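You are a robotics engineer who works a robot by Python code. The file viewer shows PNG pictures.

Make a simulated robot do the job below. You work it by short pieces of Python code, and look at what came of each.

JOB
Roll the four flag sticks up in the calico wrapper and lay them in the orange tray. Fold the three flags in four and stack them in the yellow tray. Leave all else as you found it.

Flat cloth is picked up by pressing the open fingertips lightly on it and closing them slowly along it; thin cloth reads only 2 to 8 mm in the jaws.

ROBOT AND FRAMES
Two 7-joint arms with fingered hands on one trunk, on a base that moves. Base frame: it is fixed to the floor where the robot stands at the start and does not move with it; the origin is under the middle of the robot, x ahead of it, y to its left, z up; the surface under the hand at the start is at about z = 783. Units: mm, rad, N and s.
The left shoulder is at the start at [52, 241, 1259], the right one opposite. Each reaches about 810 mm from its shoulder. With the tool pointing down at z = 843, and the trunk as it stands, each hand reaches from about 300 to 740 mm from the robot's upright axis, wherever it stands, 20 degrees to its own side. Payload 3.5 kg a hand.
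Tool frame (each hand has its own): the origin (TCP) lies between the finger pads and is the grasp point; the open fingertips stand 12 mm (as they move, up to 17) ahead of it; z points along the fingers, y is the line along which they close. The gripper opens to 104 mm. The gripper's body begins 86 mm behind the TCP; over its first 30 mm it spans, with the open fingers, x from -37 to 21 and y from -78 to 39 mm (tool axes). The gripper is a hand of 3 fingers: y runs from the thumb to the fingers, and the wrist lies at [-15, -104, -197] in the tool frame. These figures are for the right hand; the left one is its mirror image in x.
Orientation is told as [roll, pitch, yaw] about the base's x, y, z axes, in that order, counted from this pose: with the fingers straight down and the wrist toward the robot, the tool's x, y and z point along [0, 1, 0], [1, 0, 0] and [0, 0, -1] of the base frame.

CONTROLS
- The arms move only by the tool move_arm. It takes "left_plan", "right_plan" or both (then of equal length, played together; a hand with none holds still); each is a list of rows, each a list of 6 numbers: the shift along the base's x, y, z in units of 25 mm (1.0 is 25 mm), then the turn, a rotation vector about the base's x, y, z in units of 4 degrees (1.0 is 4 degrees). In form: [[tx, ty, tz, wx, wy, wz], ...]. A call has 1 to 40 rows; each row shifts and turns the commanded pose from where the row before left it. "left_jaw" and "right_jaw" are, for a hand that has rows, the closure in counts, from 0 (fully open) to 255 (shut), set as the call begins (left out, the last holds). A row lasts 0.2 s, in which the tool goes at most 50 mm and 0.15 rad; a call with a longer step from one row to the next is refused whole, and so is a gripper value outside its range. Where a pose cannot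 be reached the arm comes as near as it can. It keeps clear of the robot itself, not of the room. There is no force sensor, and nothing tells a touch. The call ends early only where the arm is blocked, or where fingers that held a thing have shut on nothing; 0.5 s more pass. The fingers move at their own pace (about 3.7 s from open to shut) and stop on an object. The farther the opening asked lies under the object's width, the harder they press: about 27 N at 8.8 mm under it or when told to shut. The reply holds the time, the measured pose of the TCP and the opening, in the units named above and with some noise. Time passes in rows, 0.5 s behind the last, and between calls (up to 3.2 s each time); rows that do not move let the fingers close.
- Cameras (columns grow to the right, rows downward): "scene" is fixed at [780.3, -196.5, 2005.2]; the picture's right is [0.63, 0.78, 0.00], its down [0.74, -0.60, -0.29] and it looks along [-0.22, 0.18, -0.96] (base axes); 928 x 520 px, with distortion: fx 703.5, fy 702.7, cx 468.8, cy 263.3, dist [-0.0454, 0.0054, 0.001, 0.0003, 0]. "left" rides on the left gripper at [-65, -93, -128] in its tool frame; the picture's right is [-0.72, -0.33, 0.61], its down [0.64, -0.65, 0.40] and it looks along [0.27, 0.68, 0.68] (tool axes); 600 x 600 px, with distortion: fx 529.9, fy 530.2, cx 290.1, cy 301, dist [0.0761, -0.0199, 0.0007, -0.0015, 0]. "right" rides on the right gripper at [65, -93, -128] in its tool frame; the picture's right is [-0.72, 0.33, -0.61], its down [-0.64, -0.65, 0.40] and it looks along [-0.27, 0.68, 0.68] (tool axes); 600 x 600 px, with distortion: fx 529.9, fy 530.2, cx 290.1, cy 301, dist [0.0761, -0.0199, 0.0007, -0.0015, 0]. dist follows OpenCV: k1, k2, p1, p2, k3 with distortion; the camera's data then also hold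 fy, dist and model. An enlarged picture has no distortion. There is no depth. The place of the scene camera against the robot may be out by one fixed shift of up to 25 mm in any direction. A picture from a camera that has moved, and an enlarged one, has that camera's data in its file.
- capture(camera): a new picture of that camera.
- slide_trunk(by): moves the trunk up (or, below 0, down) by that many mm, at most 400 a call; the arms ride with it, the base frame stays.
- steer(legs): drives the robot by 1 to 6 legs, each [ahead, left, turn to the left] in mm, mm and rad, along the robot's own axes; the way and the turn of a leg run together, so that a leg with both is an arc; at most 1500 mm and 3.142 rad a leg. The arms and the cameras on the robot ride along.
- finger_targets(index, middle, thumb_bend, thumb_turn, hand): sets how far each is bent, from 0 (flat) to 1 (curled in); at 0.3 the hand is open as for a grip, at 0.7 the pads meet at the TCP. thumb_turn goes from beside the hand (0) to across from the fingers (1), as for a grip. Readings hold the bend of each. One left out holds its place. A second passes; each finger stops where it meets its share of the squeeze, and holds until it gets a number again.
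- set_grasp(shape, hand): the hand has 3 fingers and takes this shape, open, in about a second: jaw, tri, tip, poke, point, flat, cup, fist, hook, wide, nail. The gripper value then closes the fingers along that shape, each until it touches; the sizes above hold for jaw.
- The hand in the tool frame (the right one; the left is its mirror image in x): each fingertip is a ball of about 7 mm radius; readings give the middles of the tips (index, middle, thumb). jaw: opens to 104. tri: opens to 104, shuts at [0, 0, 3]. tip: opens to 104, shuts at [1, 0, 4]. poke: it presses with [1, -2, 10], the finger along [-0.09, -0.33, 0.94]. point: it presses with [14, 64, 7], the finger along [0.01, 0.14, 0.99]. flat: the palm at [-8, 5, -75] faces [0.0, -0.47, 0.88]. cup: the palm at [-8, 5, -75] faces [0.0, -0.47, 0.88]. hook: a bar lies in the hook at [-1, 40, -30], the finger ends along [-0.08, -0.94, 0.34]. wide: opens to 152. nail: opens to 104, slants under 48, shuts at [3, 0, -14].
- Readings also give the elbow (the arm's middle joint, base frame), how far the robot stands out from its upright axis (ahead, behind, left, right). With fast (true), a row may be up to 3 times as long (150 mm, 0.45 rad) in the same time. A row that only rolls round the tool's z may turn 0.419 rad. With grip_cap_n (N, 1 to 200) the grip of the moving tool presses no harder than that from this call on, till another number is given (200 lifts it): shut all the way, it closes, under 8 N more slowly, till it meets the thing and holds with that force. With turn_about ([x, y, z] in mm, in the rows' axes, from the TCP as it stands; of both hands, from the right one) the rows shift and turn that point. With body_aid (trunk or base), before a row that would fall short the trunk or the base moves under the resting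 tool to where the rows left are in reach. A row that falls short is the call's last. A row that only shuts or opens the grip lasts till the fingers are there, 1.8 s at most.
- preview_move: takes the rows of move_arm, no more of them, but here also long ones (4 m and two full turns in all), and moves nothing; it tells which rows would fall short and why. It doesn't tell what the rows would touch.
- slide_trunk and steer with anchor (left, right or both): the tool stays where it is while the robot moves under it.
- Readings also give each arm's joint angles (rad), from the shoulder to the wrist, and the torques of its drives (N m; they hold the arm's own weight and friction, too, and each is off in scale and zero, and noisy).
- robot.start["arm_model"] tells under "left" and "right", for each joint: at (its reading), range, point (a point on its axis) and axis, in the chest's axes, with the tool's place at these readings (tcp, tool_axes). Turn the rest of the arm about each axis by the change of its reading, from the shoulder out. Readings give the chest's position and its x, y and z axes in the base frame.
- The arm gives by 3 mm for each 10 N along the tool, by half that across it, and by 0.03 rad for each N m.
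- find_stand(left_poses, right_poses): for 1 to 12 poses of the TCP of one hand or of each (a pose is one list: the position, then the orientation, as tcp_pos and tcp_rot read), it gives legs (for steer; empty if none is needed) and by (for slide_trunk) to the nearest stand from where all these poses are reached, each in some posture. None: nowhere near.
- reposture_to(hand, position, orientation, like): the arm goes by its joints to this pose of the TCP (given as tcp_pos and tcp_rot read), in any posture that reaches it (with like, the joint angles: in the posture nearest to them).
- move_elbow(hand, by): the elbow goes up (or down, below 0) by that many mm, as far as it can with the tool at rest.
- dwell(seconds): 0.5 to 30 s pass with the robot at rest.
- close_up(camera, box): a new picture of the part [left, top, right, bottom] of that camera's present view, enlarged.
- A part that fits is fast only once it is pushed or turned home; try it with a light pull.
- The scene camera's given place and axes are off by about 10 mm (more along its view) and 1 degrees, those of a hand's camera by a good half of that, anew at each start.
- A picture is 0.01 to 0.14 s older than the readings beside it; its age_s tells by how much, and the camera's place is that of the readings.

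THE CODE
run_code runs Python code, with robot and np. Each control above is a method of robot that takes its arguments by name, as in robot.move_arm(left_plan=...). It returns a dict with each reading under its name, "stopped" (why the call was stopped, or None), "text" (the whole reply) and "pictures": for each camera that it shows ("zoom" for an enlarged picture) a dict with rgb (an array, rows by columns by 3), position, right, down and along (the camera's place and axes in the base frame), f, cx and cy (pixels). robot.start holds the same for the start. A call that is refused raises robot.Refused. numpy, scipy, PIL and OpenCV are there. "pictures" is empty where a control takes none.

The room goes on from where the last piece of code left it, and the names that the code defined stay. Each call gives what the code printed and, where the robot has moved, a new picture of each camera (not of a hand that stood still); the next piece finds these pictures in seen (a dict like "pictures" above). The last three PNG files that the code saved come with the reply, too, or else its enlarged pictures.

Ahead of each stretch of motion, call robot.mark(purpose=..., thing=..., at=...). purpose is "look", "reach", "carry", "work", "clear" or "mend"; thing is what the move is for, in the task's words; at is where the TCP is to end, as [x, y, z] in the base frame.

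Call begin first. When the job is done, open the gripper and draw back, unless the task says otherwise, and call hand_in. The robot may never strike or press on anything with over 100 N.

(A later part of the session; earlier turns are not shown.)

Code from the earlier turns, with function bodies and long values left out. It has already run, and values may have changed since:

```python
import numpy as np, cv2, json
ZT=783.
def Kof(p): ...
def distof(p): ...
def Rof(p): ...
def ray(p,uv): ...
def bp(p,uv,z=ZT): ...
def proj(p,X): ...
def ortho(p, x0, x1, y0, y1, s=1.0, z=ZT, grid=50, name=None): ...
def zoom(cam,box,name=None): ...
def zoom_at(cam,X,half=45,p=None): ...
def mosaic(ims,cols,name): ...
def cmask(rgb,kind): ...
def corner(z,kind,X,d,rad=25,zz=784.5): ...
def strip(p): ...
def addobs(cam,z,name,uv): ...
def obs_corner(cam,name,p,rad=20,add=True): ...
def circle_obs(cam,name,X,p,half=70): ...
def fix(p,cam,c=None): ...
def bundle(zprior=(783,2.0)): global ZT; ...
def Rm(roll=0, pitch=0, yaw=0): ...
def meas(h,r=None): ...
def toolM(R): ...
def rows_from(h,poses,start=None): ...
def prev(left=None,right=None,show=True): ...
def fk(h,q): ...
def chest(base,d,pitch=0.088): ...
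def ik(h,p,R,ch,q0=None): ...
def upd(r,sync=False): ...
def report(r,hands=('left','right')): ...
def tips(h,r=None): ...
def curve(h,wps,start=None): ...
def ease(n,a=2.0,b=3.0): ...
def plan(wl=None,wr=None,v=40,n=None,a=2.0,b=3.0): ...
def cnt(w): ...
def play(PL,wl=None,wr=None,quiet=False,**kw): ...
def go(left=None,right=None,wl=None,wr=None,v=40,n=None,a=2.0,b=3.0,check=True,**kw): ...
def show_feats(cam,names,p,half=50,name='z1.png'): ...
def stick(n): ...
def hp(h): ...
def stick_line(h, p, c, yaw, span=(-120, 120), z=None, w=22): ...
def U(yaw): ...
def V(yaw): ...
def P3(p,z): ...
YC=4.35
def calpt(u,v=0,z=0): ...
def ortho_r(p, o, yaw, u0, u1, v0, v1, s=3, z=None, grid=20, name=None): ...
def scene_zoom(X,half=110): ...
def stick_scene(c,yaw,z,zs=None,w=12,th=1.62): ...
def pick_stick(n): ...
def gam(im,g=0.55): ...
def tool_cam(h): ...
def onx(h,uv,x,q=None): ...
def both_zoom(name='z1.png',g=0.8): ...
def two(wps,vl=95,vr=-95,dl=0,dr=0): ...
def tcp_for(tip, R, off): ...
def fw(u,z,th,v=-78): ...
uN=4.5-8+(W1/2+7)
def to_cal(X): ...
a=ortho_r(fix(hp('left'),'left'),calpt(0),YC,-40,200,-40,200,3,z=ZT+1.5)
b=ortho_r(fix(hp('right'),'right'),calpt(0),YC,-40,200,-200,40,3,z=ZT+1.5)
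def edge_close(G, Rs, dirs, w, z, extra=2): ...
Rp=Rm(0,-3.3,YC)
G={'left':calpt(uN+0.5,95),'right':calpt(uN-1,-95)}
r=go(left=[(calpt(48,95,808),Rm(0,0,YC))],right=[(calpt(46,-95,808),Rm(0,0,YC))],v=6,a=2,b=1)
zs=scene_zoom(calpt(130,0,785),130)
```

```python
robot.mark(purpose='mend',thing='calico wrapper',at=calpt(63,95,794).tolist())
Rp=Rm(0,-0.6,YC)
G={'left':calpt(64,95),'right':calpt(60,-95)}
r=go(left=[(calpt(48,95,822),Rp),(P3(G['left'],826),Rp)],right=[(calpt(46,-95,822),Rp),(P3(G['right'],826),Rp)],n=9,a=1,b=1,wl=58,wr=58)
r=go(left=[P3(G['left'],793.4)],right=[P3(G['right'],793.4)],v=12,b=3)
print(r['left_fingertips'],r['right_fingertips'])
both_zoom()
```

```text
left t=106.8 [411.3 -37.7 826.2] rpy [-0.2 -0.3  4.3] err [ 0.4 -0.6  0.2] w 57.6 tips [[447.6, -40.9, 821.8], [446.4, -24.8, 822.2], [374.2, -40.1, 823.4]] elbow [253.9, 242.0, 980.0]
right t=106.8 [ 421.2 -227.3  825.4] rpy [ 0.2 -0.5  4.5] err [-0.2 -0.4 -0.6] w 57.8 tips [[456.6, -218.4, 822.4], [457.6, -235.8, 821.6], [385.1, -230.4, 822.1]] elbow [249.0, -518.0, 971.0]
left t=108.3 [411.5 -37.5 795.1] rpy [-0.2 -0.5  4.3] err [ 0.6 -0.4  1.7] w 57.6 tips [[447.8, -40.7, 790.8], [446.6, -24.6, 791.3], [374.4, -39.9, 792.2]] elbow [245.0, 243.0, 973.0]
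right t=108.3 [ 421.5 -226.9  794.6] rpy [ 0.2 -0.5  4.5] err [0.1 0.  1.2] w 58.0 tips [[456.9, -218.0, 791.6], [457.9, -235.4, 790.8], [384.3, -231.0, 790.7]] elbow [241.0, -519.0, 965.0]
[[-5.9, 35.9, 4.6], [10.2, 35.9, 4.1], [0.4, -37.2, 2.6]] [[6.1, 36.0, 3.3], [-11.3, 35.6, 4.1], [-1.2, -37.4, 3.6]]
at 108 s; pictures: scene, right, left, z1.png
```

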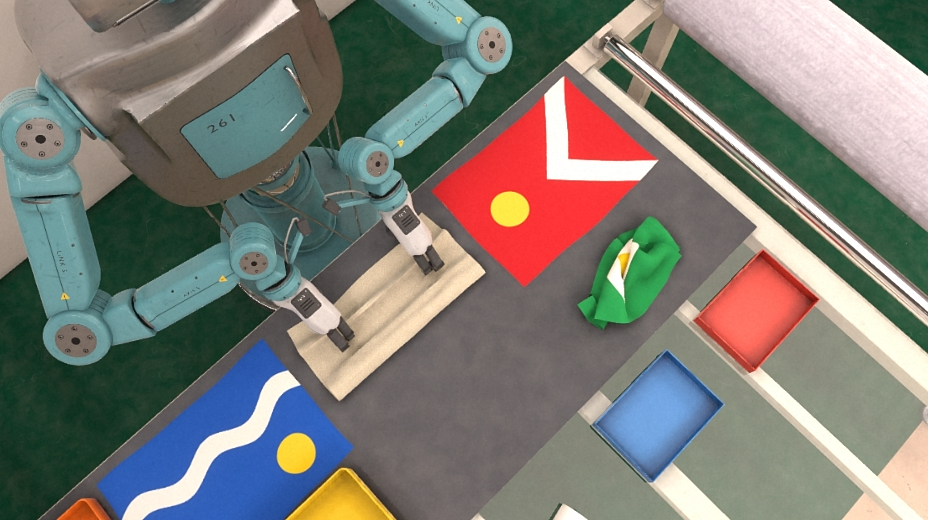

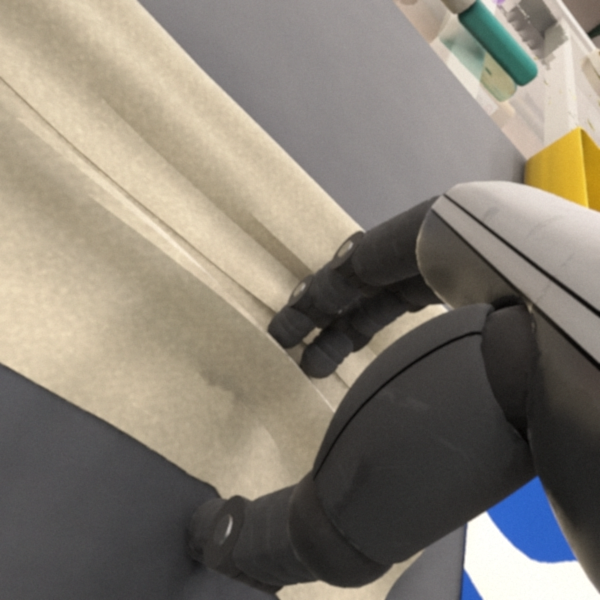

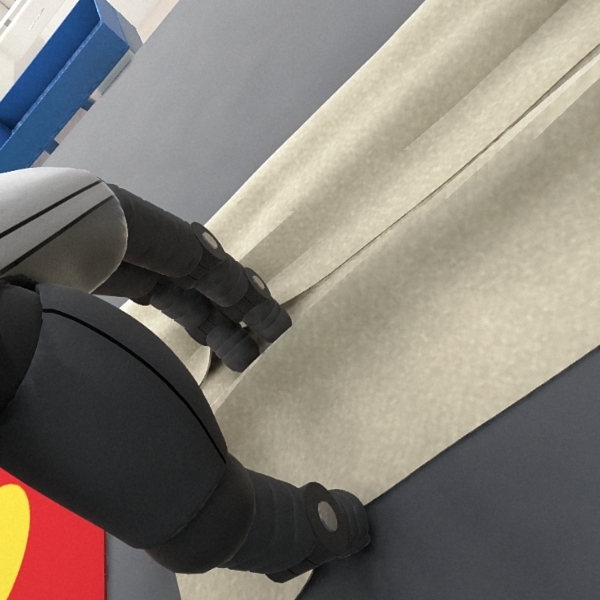

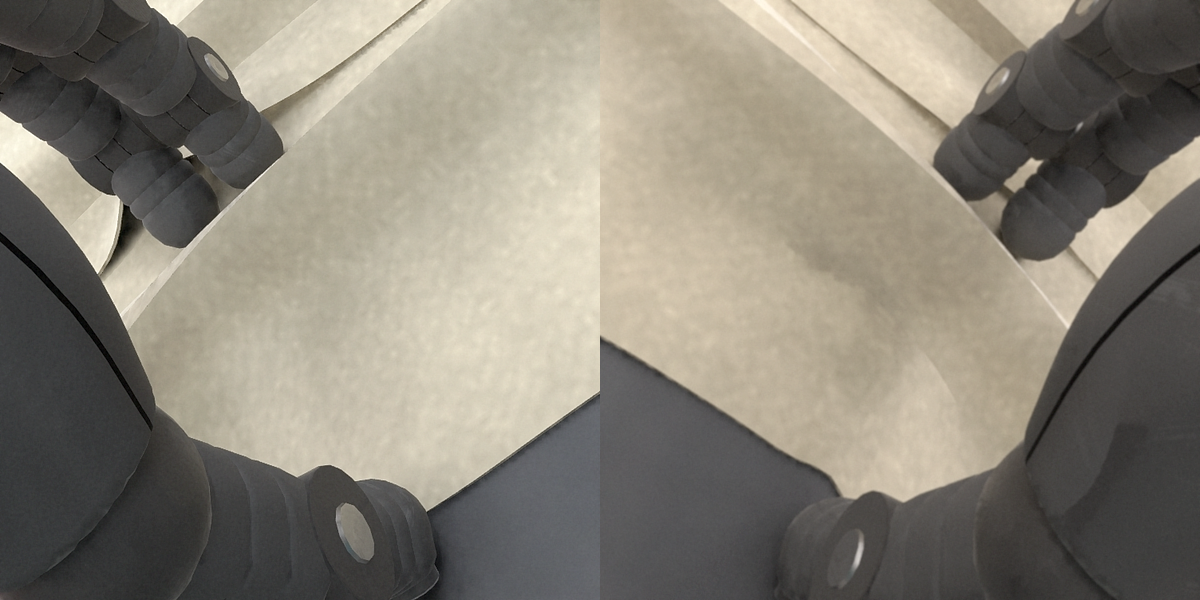

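```python
r=edge_close(G,{'left':Rp,'right':Rp},{'left':-U(YC)*0.6,'right':-U(YC)*0.5},58,793.4)
robot.mark(purpose='work',thing='calico wrapper',at=calpt(180,95,812).tolist())
r=go(left=[(calpt(56,95,820),Rm(0,2,YC))],right=[(calpt(55,-95,820),Rm(0,2,YC))],v=9,a=2,b=1)
print(r['left_fingertips'],r['right_fingertips'])
both_zoom()
zs=scene_zoom(calpt(130,0,785),130)
ortho_r(zs,calpt(0),YC,-40,220,-200,200,3,z=795,name='z2.png');
```

```text
left t=111.1 [394.7 -38.9 796. ] rpy [-0.4 -0.4  4.3] err [-0.1 -0.5  2.6] w 0.0 tips [[396.0, -46.8, 791.4], [393.1, -27.3, 792.6], [385.2, -39.4, 792.7]] elbow [240.0, 244.0, 968.0]
right t=111.1 [ 408.9 -227.5  795.6] rpy [ 0.  -0.8  4.4] err [1.  0.4 2.2] w 0.0 tips [[411.1, -221.1, 791.4], [411.3, -237.9, 791.3], [398.8, -227.7, 791.5]] elbow [236.0, -520.9, 963.0]
left [[-7.9, 0.7, 4.7], [11.7, -0.8, 3.3], [0.2, -9.5, 3.2]]
right [[6.2, 2.6, 4.2], [-10.6, 1.5, 4.3], [0.6, -10.1, 4.0]]
left t=112.8 [403.4 -38.2 820.2] rpy [0.  2.1 4.4] err [ 0.4 -0.4  0.2] w 0.0 tips [[405.0, -45.0, 815.7], [400.3, -26.6, 817.6], [396.4, -38.6, 816.7]] elbow [252.0, 241.0, 977.0]
right t=112.8 [ 416.2 -227.2  819.2] rpy [0.  1.9 4.5] err [-0.2  0.1 -0.8] w 0.0 tips [[416.4, -220.8, 815.6], [412.3, -237.3, 817.0], [412.1, -228.1, 816.8]] elbow [250.0, -516.0, 970.0]
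[[-6.9, 1.2, 4.5], [11.8, -2.1, 2.7], [0.1, -6.9, 3.8]] [[6.4, 0.8, 3.6], [-9.8, -4.6, 2.4], [-0.6, -4.1, 2.5]]
at 114 s; pictures: scene, right, left, z1.png, z2.png
```

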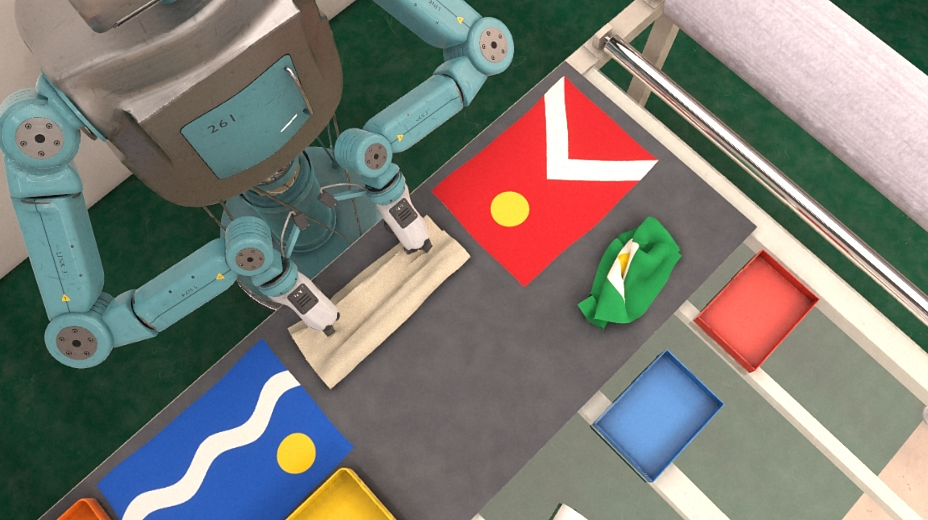

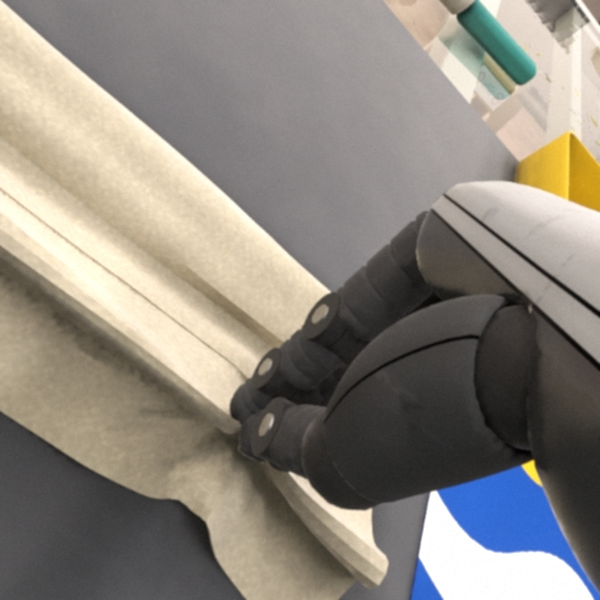

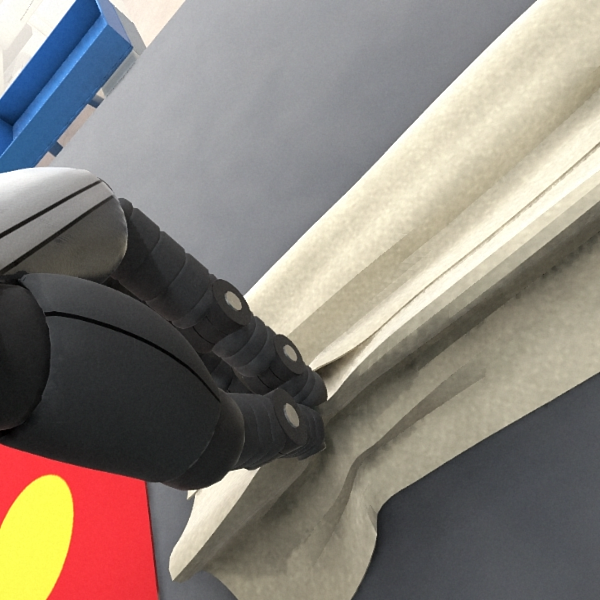

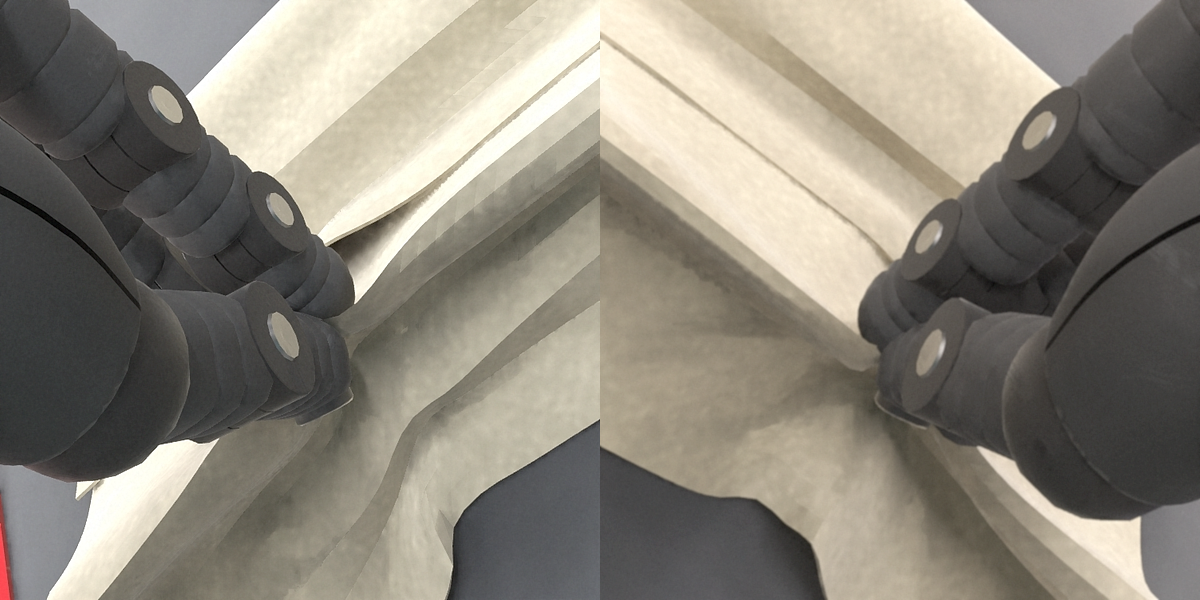

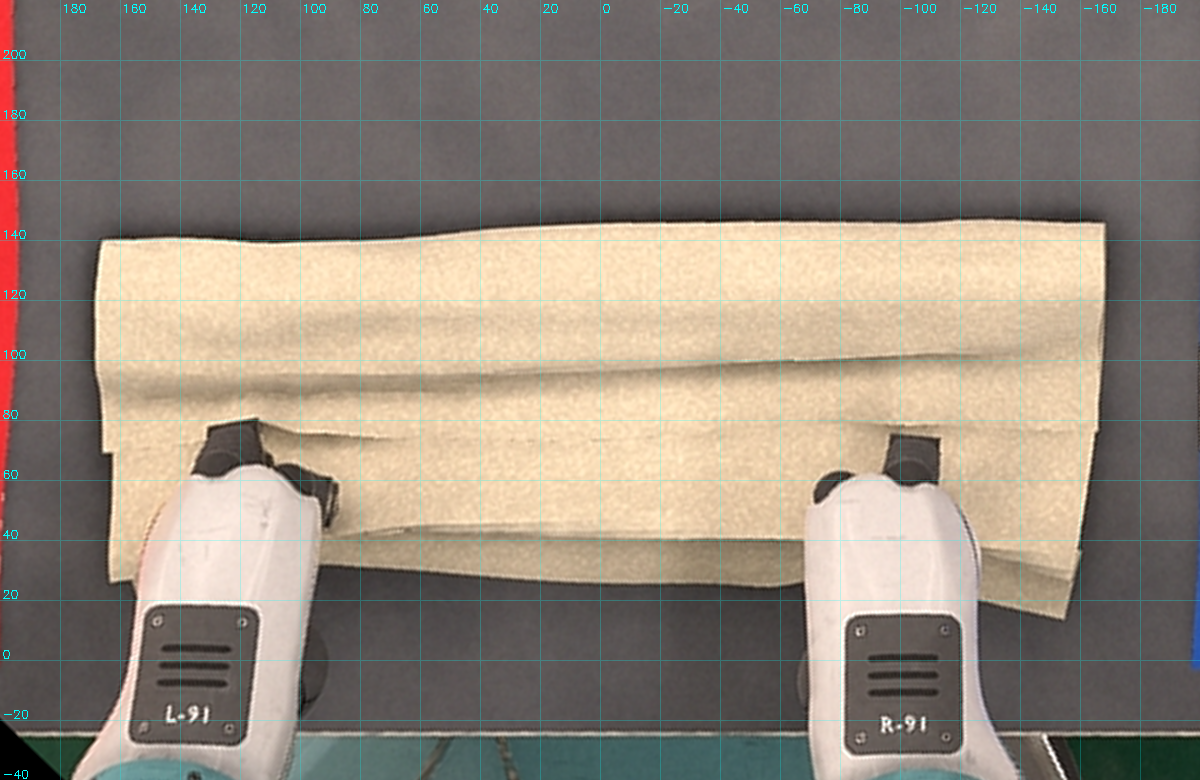

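```python
robot.mark(purpose='mend',thing='calico wrapper',at=calpt(80,95,802).tolist())
L,Rr=two([(72,813,-12),(83,803,-24)],95,-95,-2,2)
r=go(left=L,right=Rr,v=14,a=1.5,b=2)
L,Rr=two([(80,806,-24)],95,-95,-2,2)
r=go(left=L,right=Rr,n=3,a=1,b=1,wl=22,wr=22)
L,Rr=two([(80,828,-16),(60,832,-6),(45,815,0)],108,-108,0,0)
r=go(left=L,right=Rr,v=22,wl=38,wr=38)
zs=scene_zoom(calpt(130,0,785),130)
ortho_r(zs,calpt(0),YC,-40,200,-200,200,3,z=786,name='z2.png')
a=ortho_r(fix(hp('left'),'left'),calpt(0),YC,-40,160,-40,200,3,z=ZT+1.5); b=ortho_r(fix(hp('right'),'right'),calpt(0),YC,-40,160,-200,40,3,z=ZT+1.5)
mosaic([a,b],2,'z1.png')
```

```text
left t=116.4 [428.6 -36.2 803.4] rpy [-0.1 23.9  4.5] err [ 0.7 -0.3  0.4] w 0.0 tips [[430.5, -43.2, 798.2], [425.7, -24.9, 800.9], [421.6, -35.2, 803.3]] elbow [277.0, 221.0, 991.0]
right t=116.4 [ 446.5 -224.8  802.5] rpy [ 0.1 23.8  4.3] err [ 0.2  0.2 -0.5] w 0.0 tips [[445.3, -218.5, 798.9], [442.1, -235.0, 802.1], [441.8, -225.8, 801.9]] elbow [290.0, -479.0, 986.0]
left t=117.7 [424.5 -36.  809.5] rpy [ 0.1 23.3  4.7] err [-0.4  0.1  3.5] w 23.6 tips [[441.2, -40.9, 798.7], [437.3, -23.5, 801.2], [406.4, -37.8, 814.6]] elbow [277.0, 222.0, 992.0]
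right t=117.7 [ 442.8 -225.9  808.4] rpy [-0.2 23.3  4.2] err [-0.5 -0.7  2.4] w 22.6 tips [[457.7, -219.3, 797.0], [457.6, -236.5, 800.5], [422.9, -226.0, 813.0]] elbow [290.0, -481.0, 987.0]
left t=120.0 [391.6 -25.8 815.4] rpy [-0.1  0.3  4.3] err [ 0.6 -0.2  0.4] w 39.2 tips [[417.9, -29.9, 811.9], [416.5, -12.5, 811.1], [364.9, -27.7, 812.3]] elbow [241.0, 256.0, 978.0]
right t=120.0 [ 407.3 -240.7  814.9] rpy [-0.  -0.1  4.2] err [-0.1  0.3 -0.1] w 38.2 tips [[432.5, -232.6, 810.3], [434.3, -248.4, 811.0], [379.6, -244.6, 812.0]] elbow [236.0, -532.0, 971.0]
at 120 s; pictures: scene, right, left, z2.png, z1.png
```

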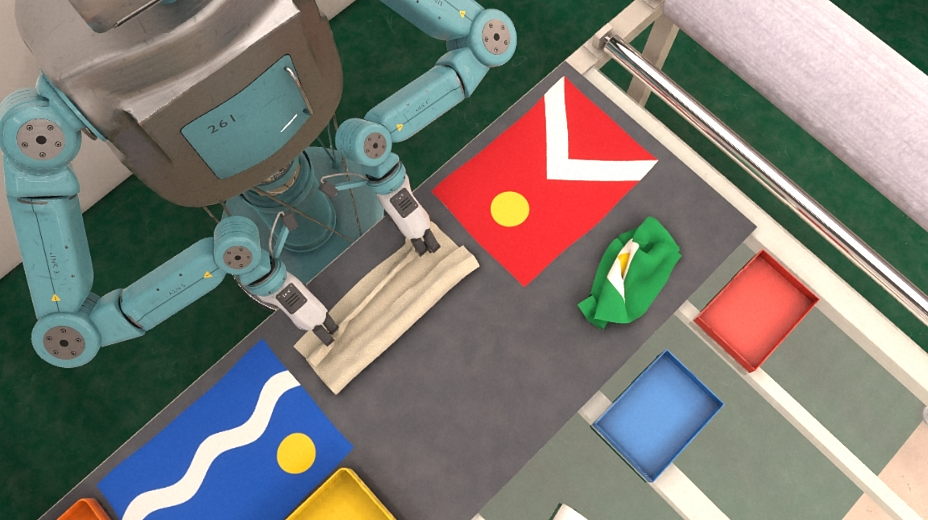

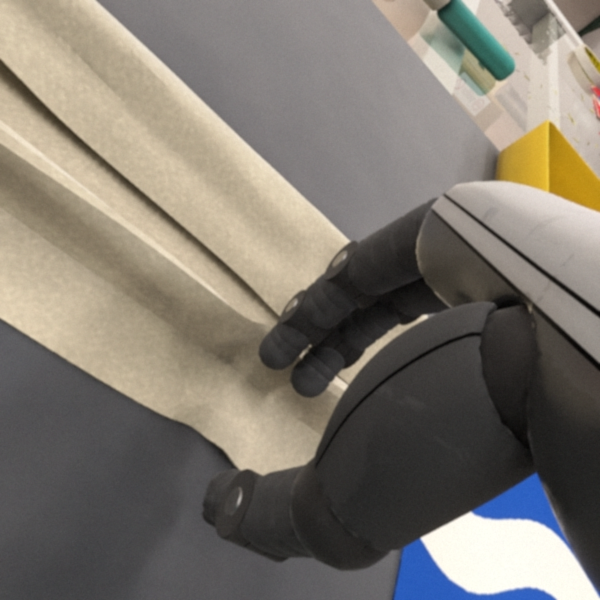

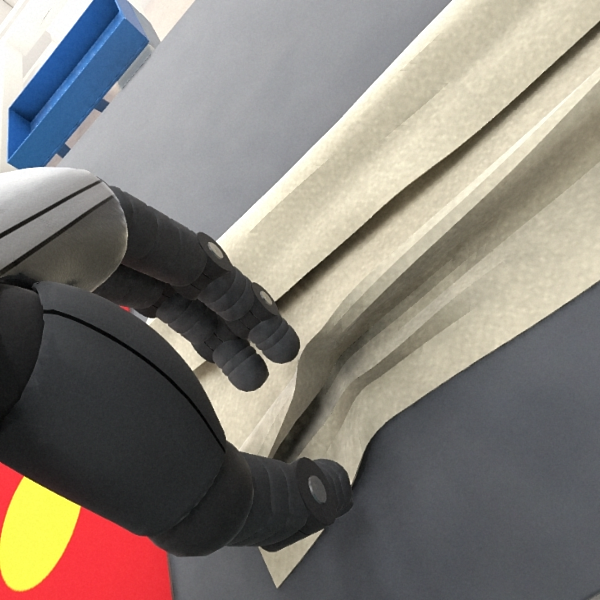

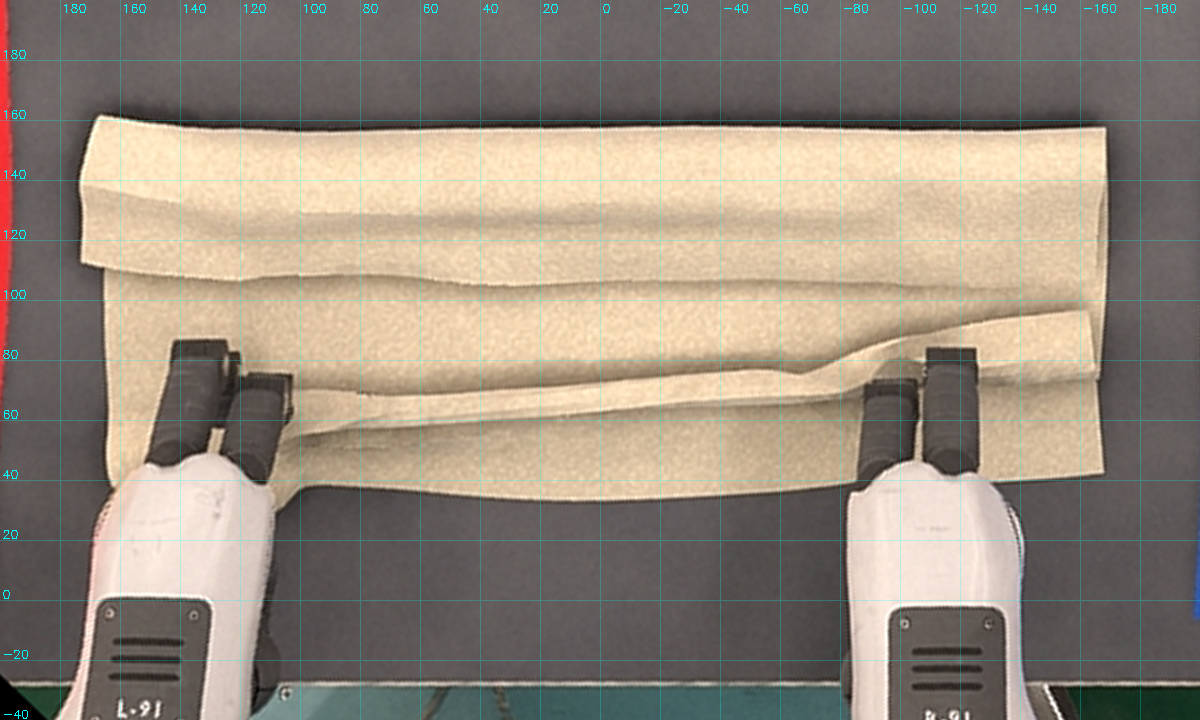

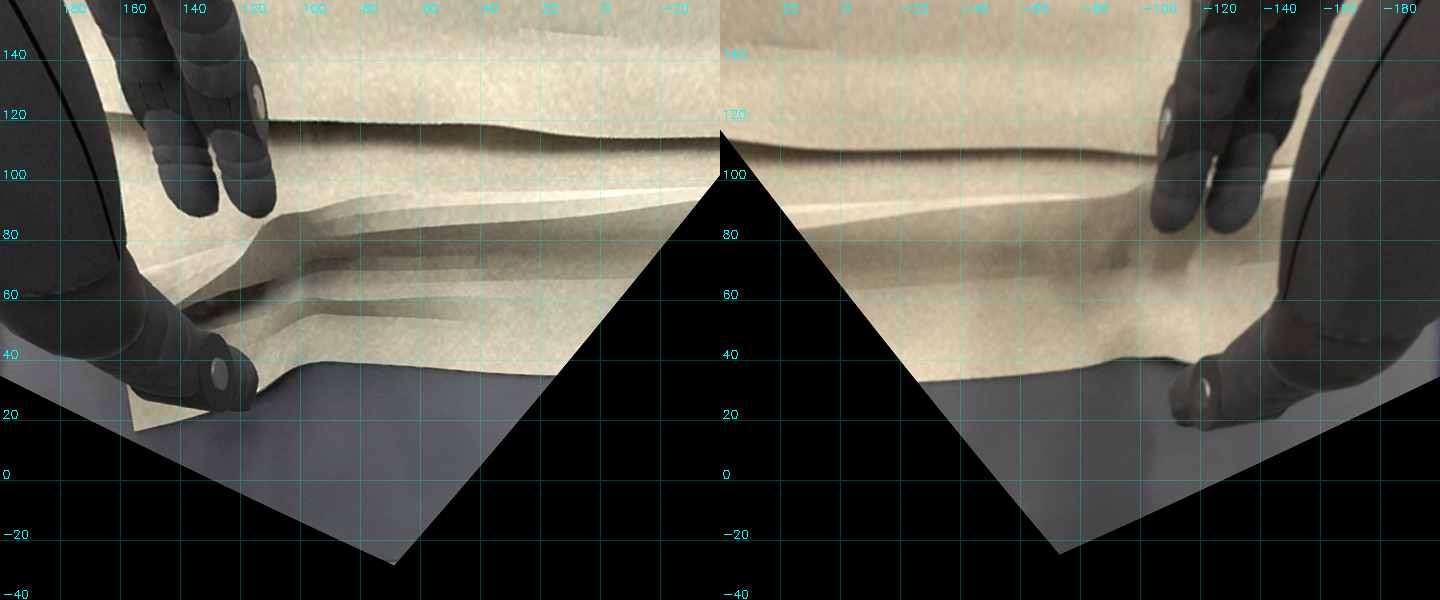

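```python
Wd=74; fo=[0,Wd/2+7,4]; Rd=Rm(0,4,YC)
def fwp(u,v,z,R=Rd): return (tcp_for(calpt(u,v,z),R,fo),R)
robot.mark(purpose='mend',thing='calico wrapper',at=fwp(5,90,790)[0].tolist())
r=go(left=[fwp(48,88,812)],right=[fwp(50,-95,812)],n=7,a=1,b=1,wl=Wd,wr=Wd)
r=go(left=[fwp(46,88,790.0)],right=[fwp(49,-95,790.0)],v=9,b=2)
r=go(left=[fwp(4,88,790.0)],right=[fwp(6,-95,790.0)],v=8,a=2,b=2)
zs=scene_zoom(calpt(130,0,785),130)
ortho_r(zs,calpt(0),YC,-40,200,-200,200,3,z=786,name='z2.png')
a=ortho_r(fix(hp('left'),'left'),calpt(0),YC,-40,160,-40,200,3,z=ZT+1.5); b=ortho_r(fix(hp('right'),'right'),calpt(0),YC,-40,160,-200,40,3,z=ZT+1.5)
mosaic([a,b],2,'z1.png')
```

```text
left t=121.9 [352.3 -48.8 819.2] rpy [0.1 4.  4.4] err [ 0.3 -0.2  0.1] w 74.4 tips [[396.6, -51.7, 812.7], [395.1, -34.2, 811.7], [308.1, -52.5, 818.8]] elbow [242.0, 231.0, 963.0]
right t=121.9 [ 367.6 -231.1  818.2] rpy [-0.3  4.   4.4] err [-0.3 -0.1 -0.9] w 75.2 tips [[410.9, -221.8, 810.8], [410.7, -239.0, 811.2], [323.0, -234.9, 818.5]] elbow [236.0, -523.0, 964.0]
left t=123.2 [350.7 -48.5 798.6] rpy [0.1 3.7 4.4] err [0.7 0.3 1.5] w 74.2 tips [[395.0, -51.4, 792.3], [393.5, -33.9, 791.4], [306.5, -52.2, 798.0]] elbow [236.0, 235.0, 959.0]
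right t=123.2 [ 366.9 -231.1  797.8] rpy [-0.3  3.7  4.4] err [-0.  -0.1  0.7] w 74.8 tips [[410.2, -221.8, 790.6], [410.1, -239.0, 791.0], [322.3, -234.9, 797.9]] elbow [228.0, -524.0, 959.0]
left t=125.4 [309.3 -51.3 797.8] rpy [0.1 3.7 4.4] err [1.1 0.7 0.7] w 74.0 tips [[353.6, -54.2, 791.5], [351.9, -36.8, 791.5], [265.1, -55.0, 797.2]] elbow [221.0, 231.0, 946.0]
right t=125.4 [ 324.6 -234.1  797.8] rpy [-0.3  3.6  4.4] err [0.6 0.2 0.7] w 75.2 tips [[367.9, -224.8, 790.7], [369.4, -241.3, 791.0], [280.0, -237.9, 797.8]] elbow [212.0, -530.0, 952.0]
at 125 s; pictures: scene, right, left, z2.png, z1.png
```

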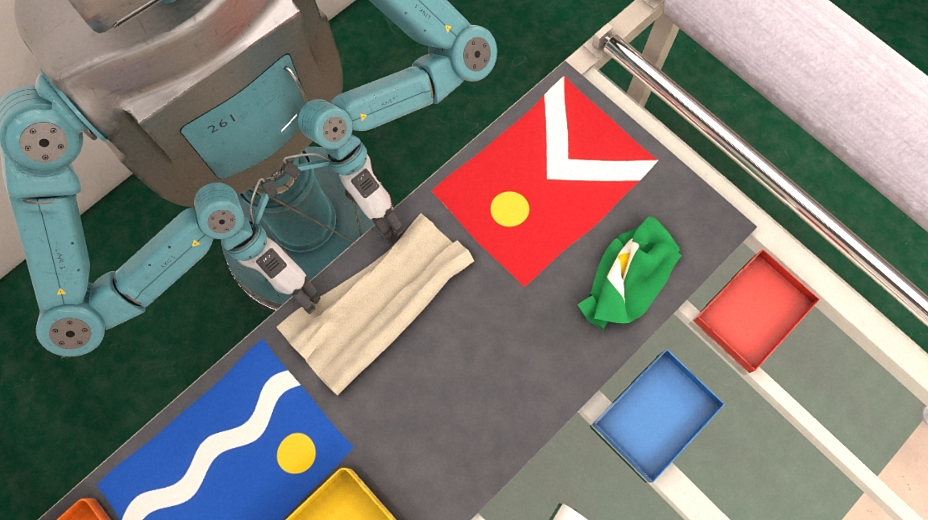

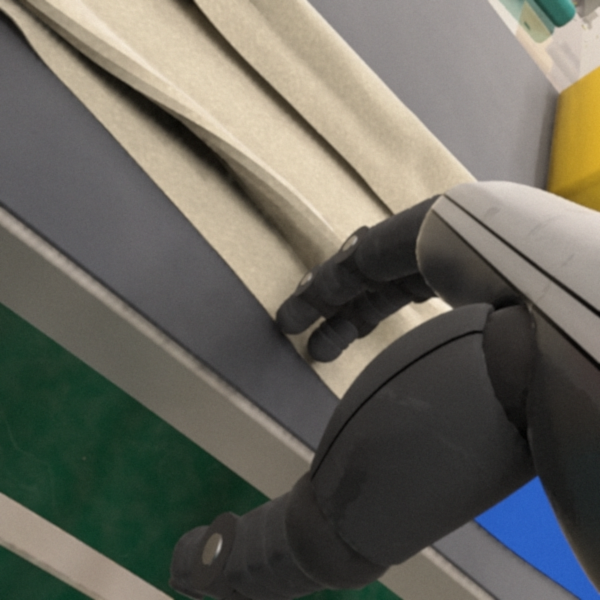

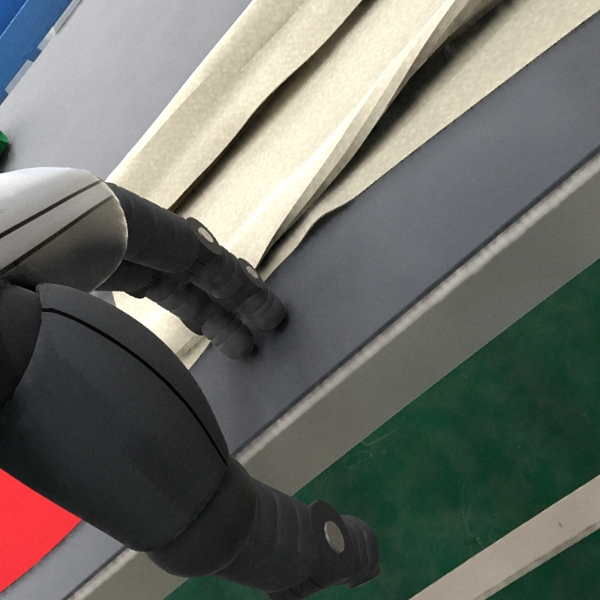

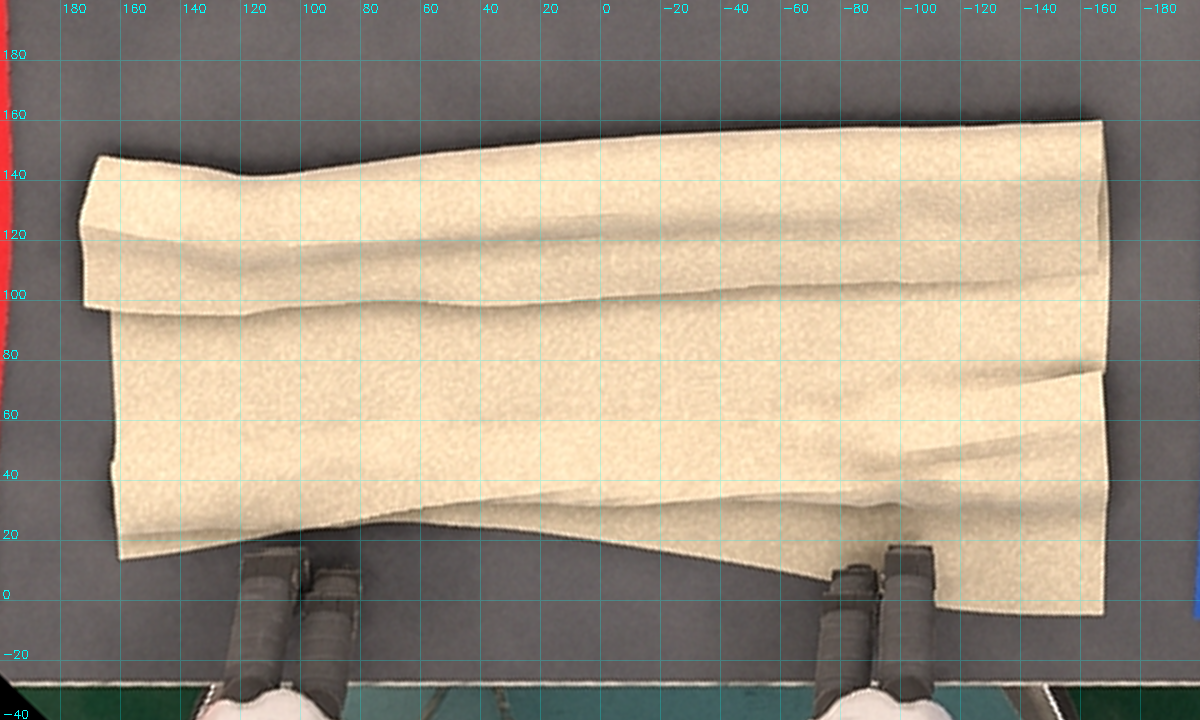

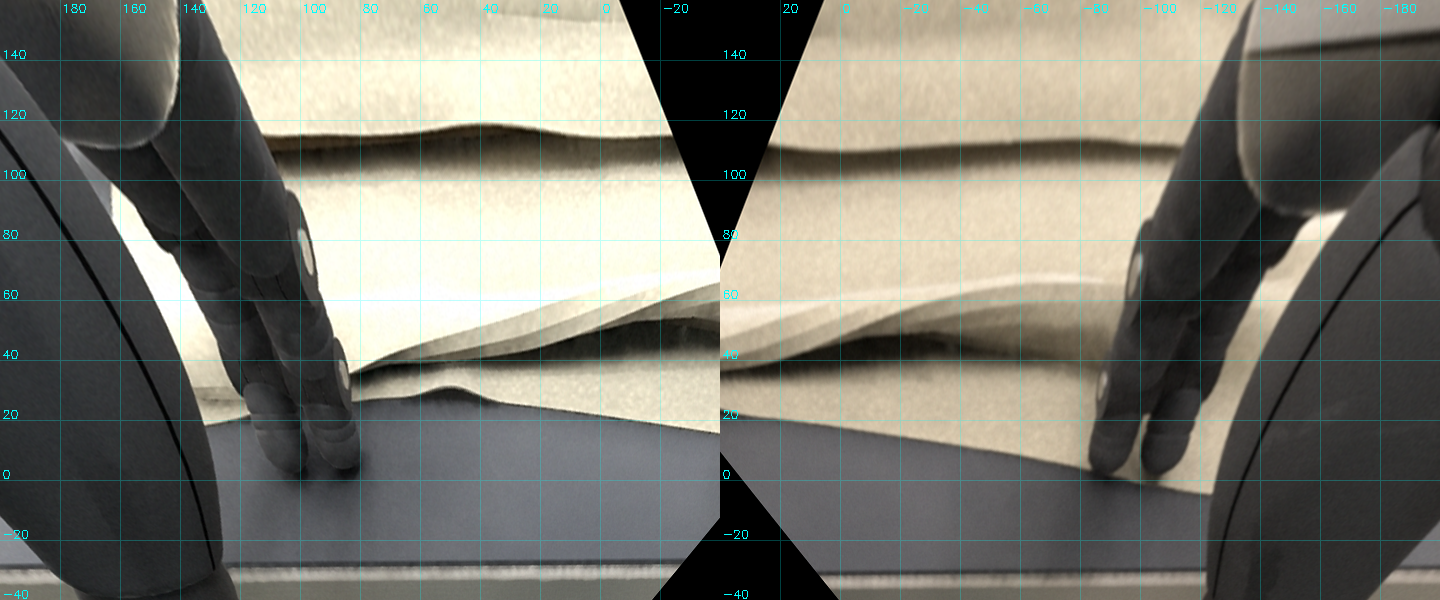

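```python
robot.mark(purpose='mend',thing='calico wrapper',at=calpt(122,92,797).tolist())
Rl=Rm(0,0,YC+2)
r=go(left=[(calpt(-36,88,822),Rd),(calpt(40,88,842),Rl),(calpt(116,88,838),Rl),(calpt(122,88,820),Rl),(calpt(122,88,797.5),Rl)],
     right=[(calpt(-34,-95,822),Rd),(calpt(45,-95,842),Rl),(calpt(127,-95,838),Rl),(calpt(133,-95,820),Rl),(calpt(133,-95,797.5),Rl)],v=30,b=5,wl=68,wr=68)
both_zoom()
a=ortho_r(fix(hp('left'),'left'),calpt(0),YC,60,200,-40,200,3,z=ZT+8); b=ortho_r(fix(hp('right'),'right'),calpt(0),YC,60,200,-200,40,3,z=ZT+8)
mosaic([a,b],2,'z2.png')
```

```text
left t=128.3 [470.1 -39.8 798. ] rpy [-0.2  0.1  6.2] err [ 0.8 -0.1  0.5] w 69.6 tips [[511.8, -41.8, 793.5], [510.0, -24.6, 793.5], [428.6, -44.4, 795.0]] elbow [265.0, 226.0, 981.0]
right t=128.3 [ 494.  -220.5  796.5] rpy [0.1 0.1 6.5] err [-0.2  0.9 -1. ] w 68.8 tips [[534.1, -209.9, 792.9], [536.4, -227.2, 792.3], [452.1, -224.9, 793.7]] elbow [268.0, -498.0, 975.0]
at 128 s; pictures: scene, right, left, z1.png, z2.png
```

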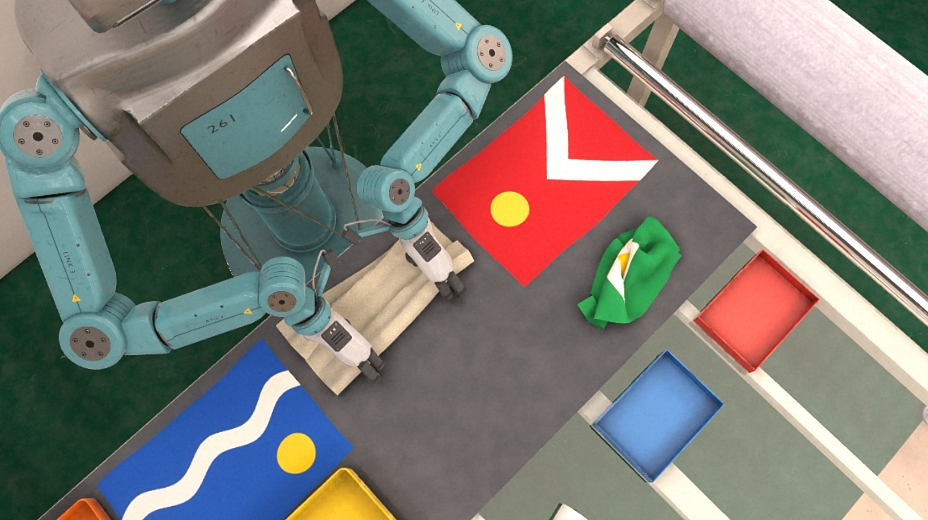

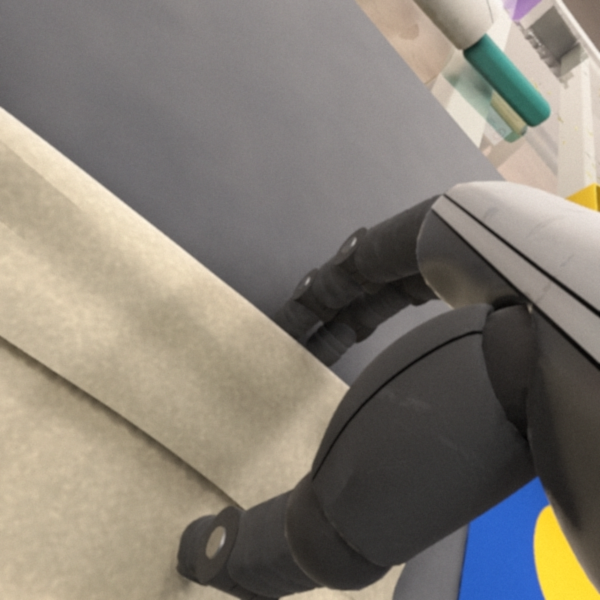

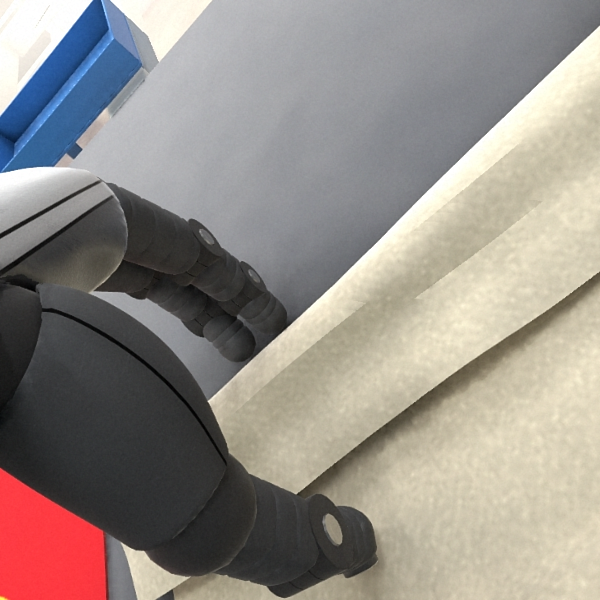

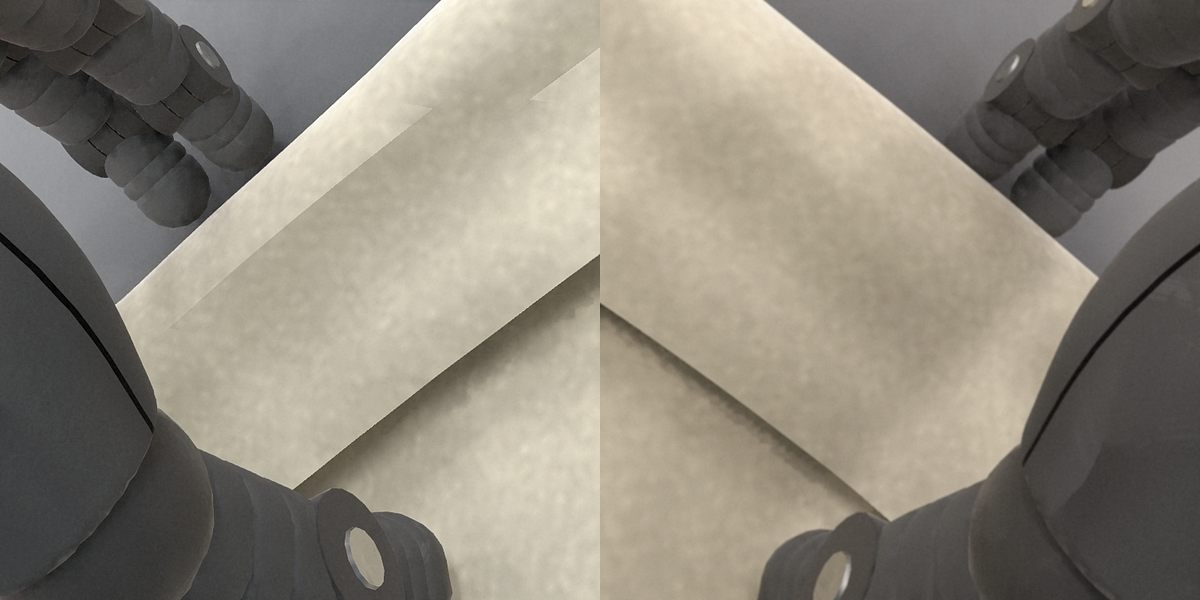

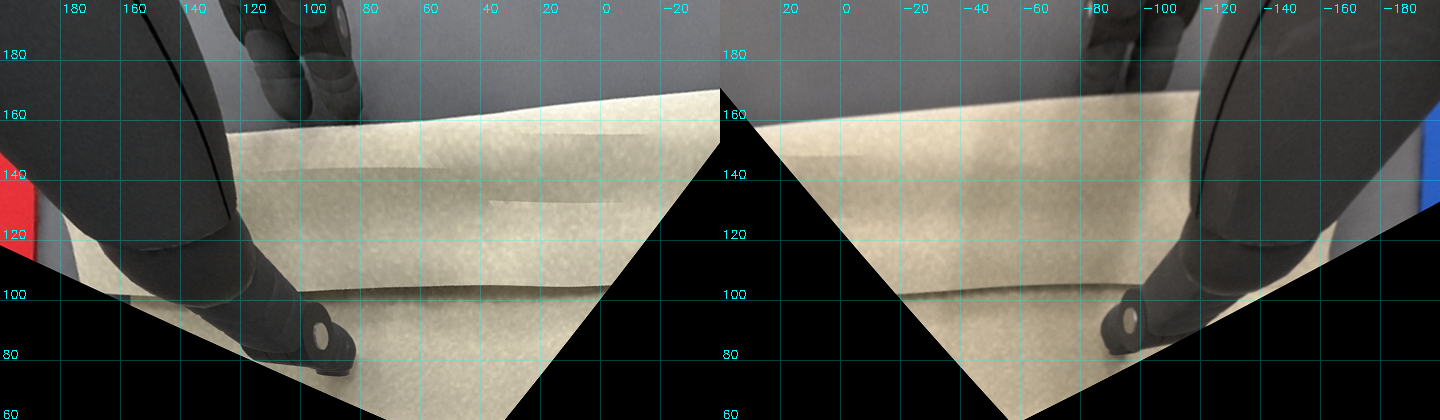

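```python
r=go(left=[calpt(124,88,797.3)],right=[calpt(134,-95,797.5)],n=9,a=1,b=1,wl=28,wr=28,grip_cap_n=6)
print(r['left_fingertips'],r['right_fingertips'])
both_zoom()
r=go(left=[(calpt(205,88,798.5),Rm(0,0,YC))],right=[(calpt(205,-95,798.5),Rm(0,0,YC))],v=14,a=2,b=2)
print(r['left_fingertips'],r['right_fingertips'])
zs=scene_zoom(calpt(130,0,785),130)
ortho_r(zs,calpt(0),YC,-30,260,-200,200,3,z=786,name='z2.png');
```

```text
left t=131.0 [470.8 -39.7 799.4] rpy [-0.3  0.   6.2] err [-0.5 -0.1  2.1] w 31.6 tips [[491.8, -43.4, 795.2], [491.9, -25.9, 795.3], [446.1, -42.3, 796.0]] elbow [265.0, 226.0, 982.0]
right t=131.0 [ 494.3 -220.9  797.5] rpy [0.1 0.1 6.5] err [-0.8  0.4  0. ] w 31.2 tips [[515.9, -212.3, 792.7], [517.0, -228.8, 793.4], [468.2, -224.5, 794.9]] elbow [269.0, -498.0, 975.0]
[[-5.9, 20.5, 4.2], [11.5, 22.5, 4.0], [0.1, -24.8, 3.4]] [[6.1, 22.4, 4.8], [-10.4, 21.7, 4.0], [-0.6, -26.3, 2.7]]
left t=134.0 [552.  -33.6 799.9] rpy [-0.1  0.2  4.5] err [-0.1 -0.2  1.4] w 31.0 tips [[572.9, -37.9, 795.7], [572.3, -20.8, 795.5], [527.3, -35.5, 796.6]] elbow [290.0, 205.0, 998.0]
right t=134.0 [ 565.4 -215.6  798.5] rpy [-0.1  0.   4.8] err [-0.5  0.3  0. ] w 30.8 tips [[587.2, -207.7, 793.7], [588.0, -224.7, 794.2], [539.2, -218.4, 795.8]] elbow [299.0, -465.0, 989.0]
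[[-5.9, 20.5, 4.2], [11.2, 21.3, 4.3], [0.1, -24.8, 3.4]] [[6.1, 22.4, 4.8], [-11.0, 21.8, 4.3], [-0.6, -26.3, 2.7]]
at 134 s; pictures: scene, right, left, z1.png, z2.png
```

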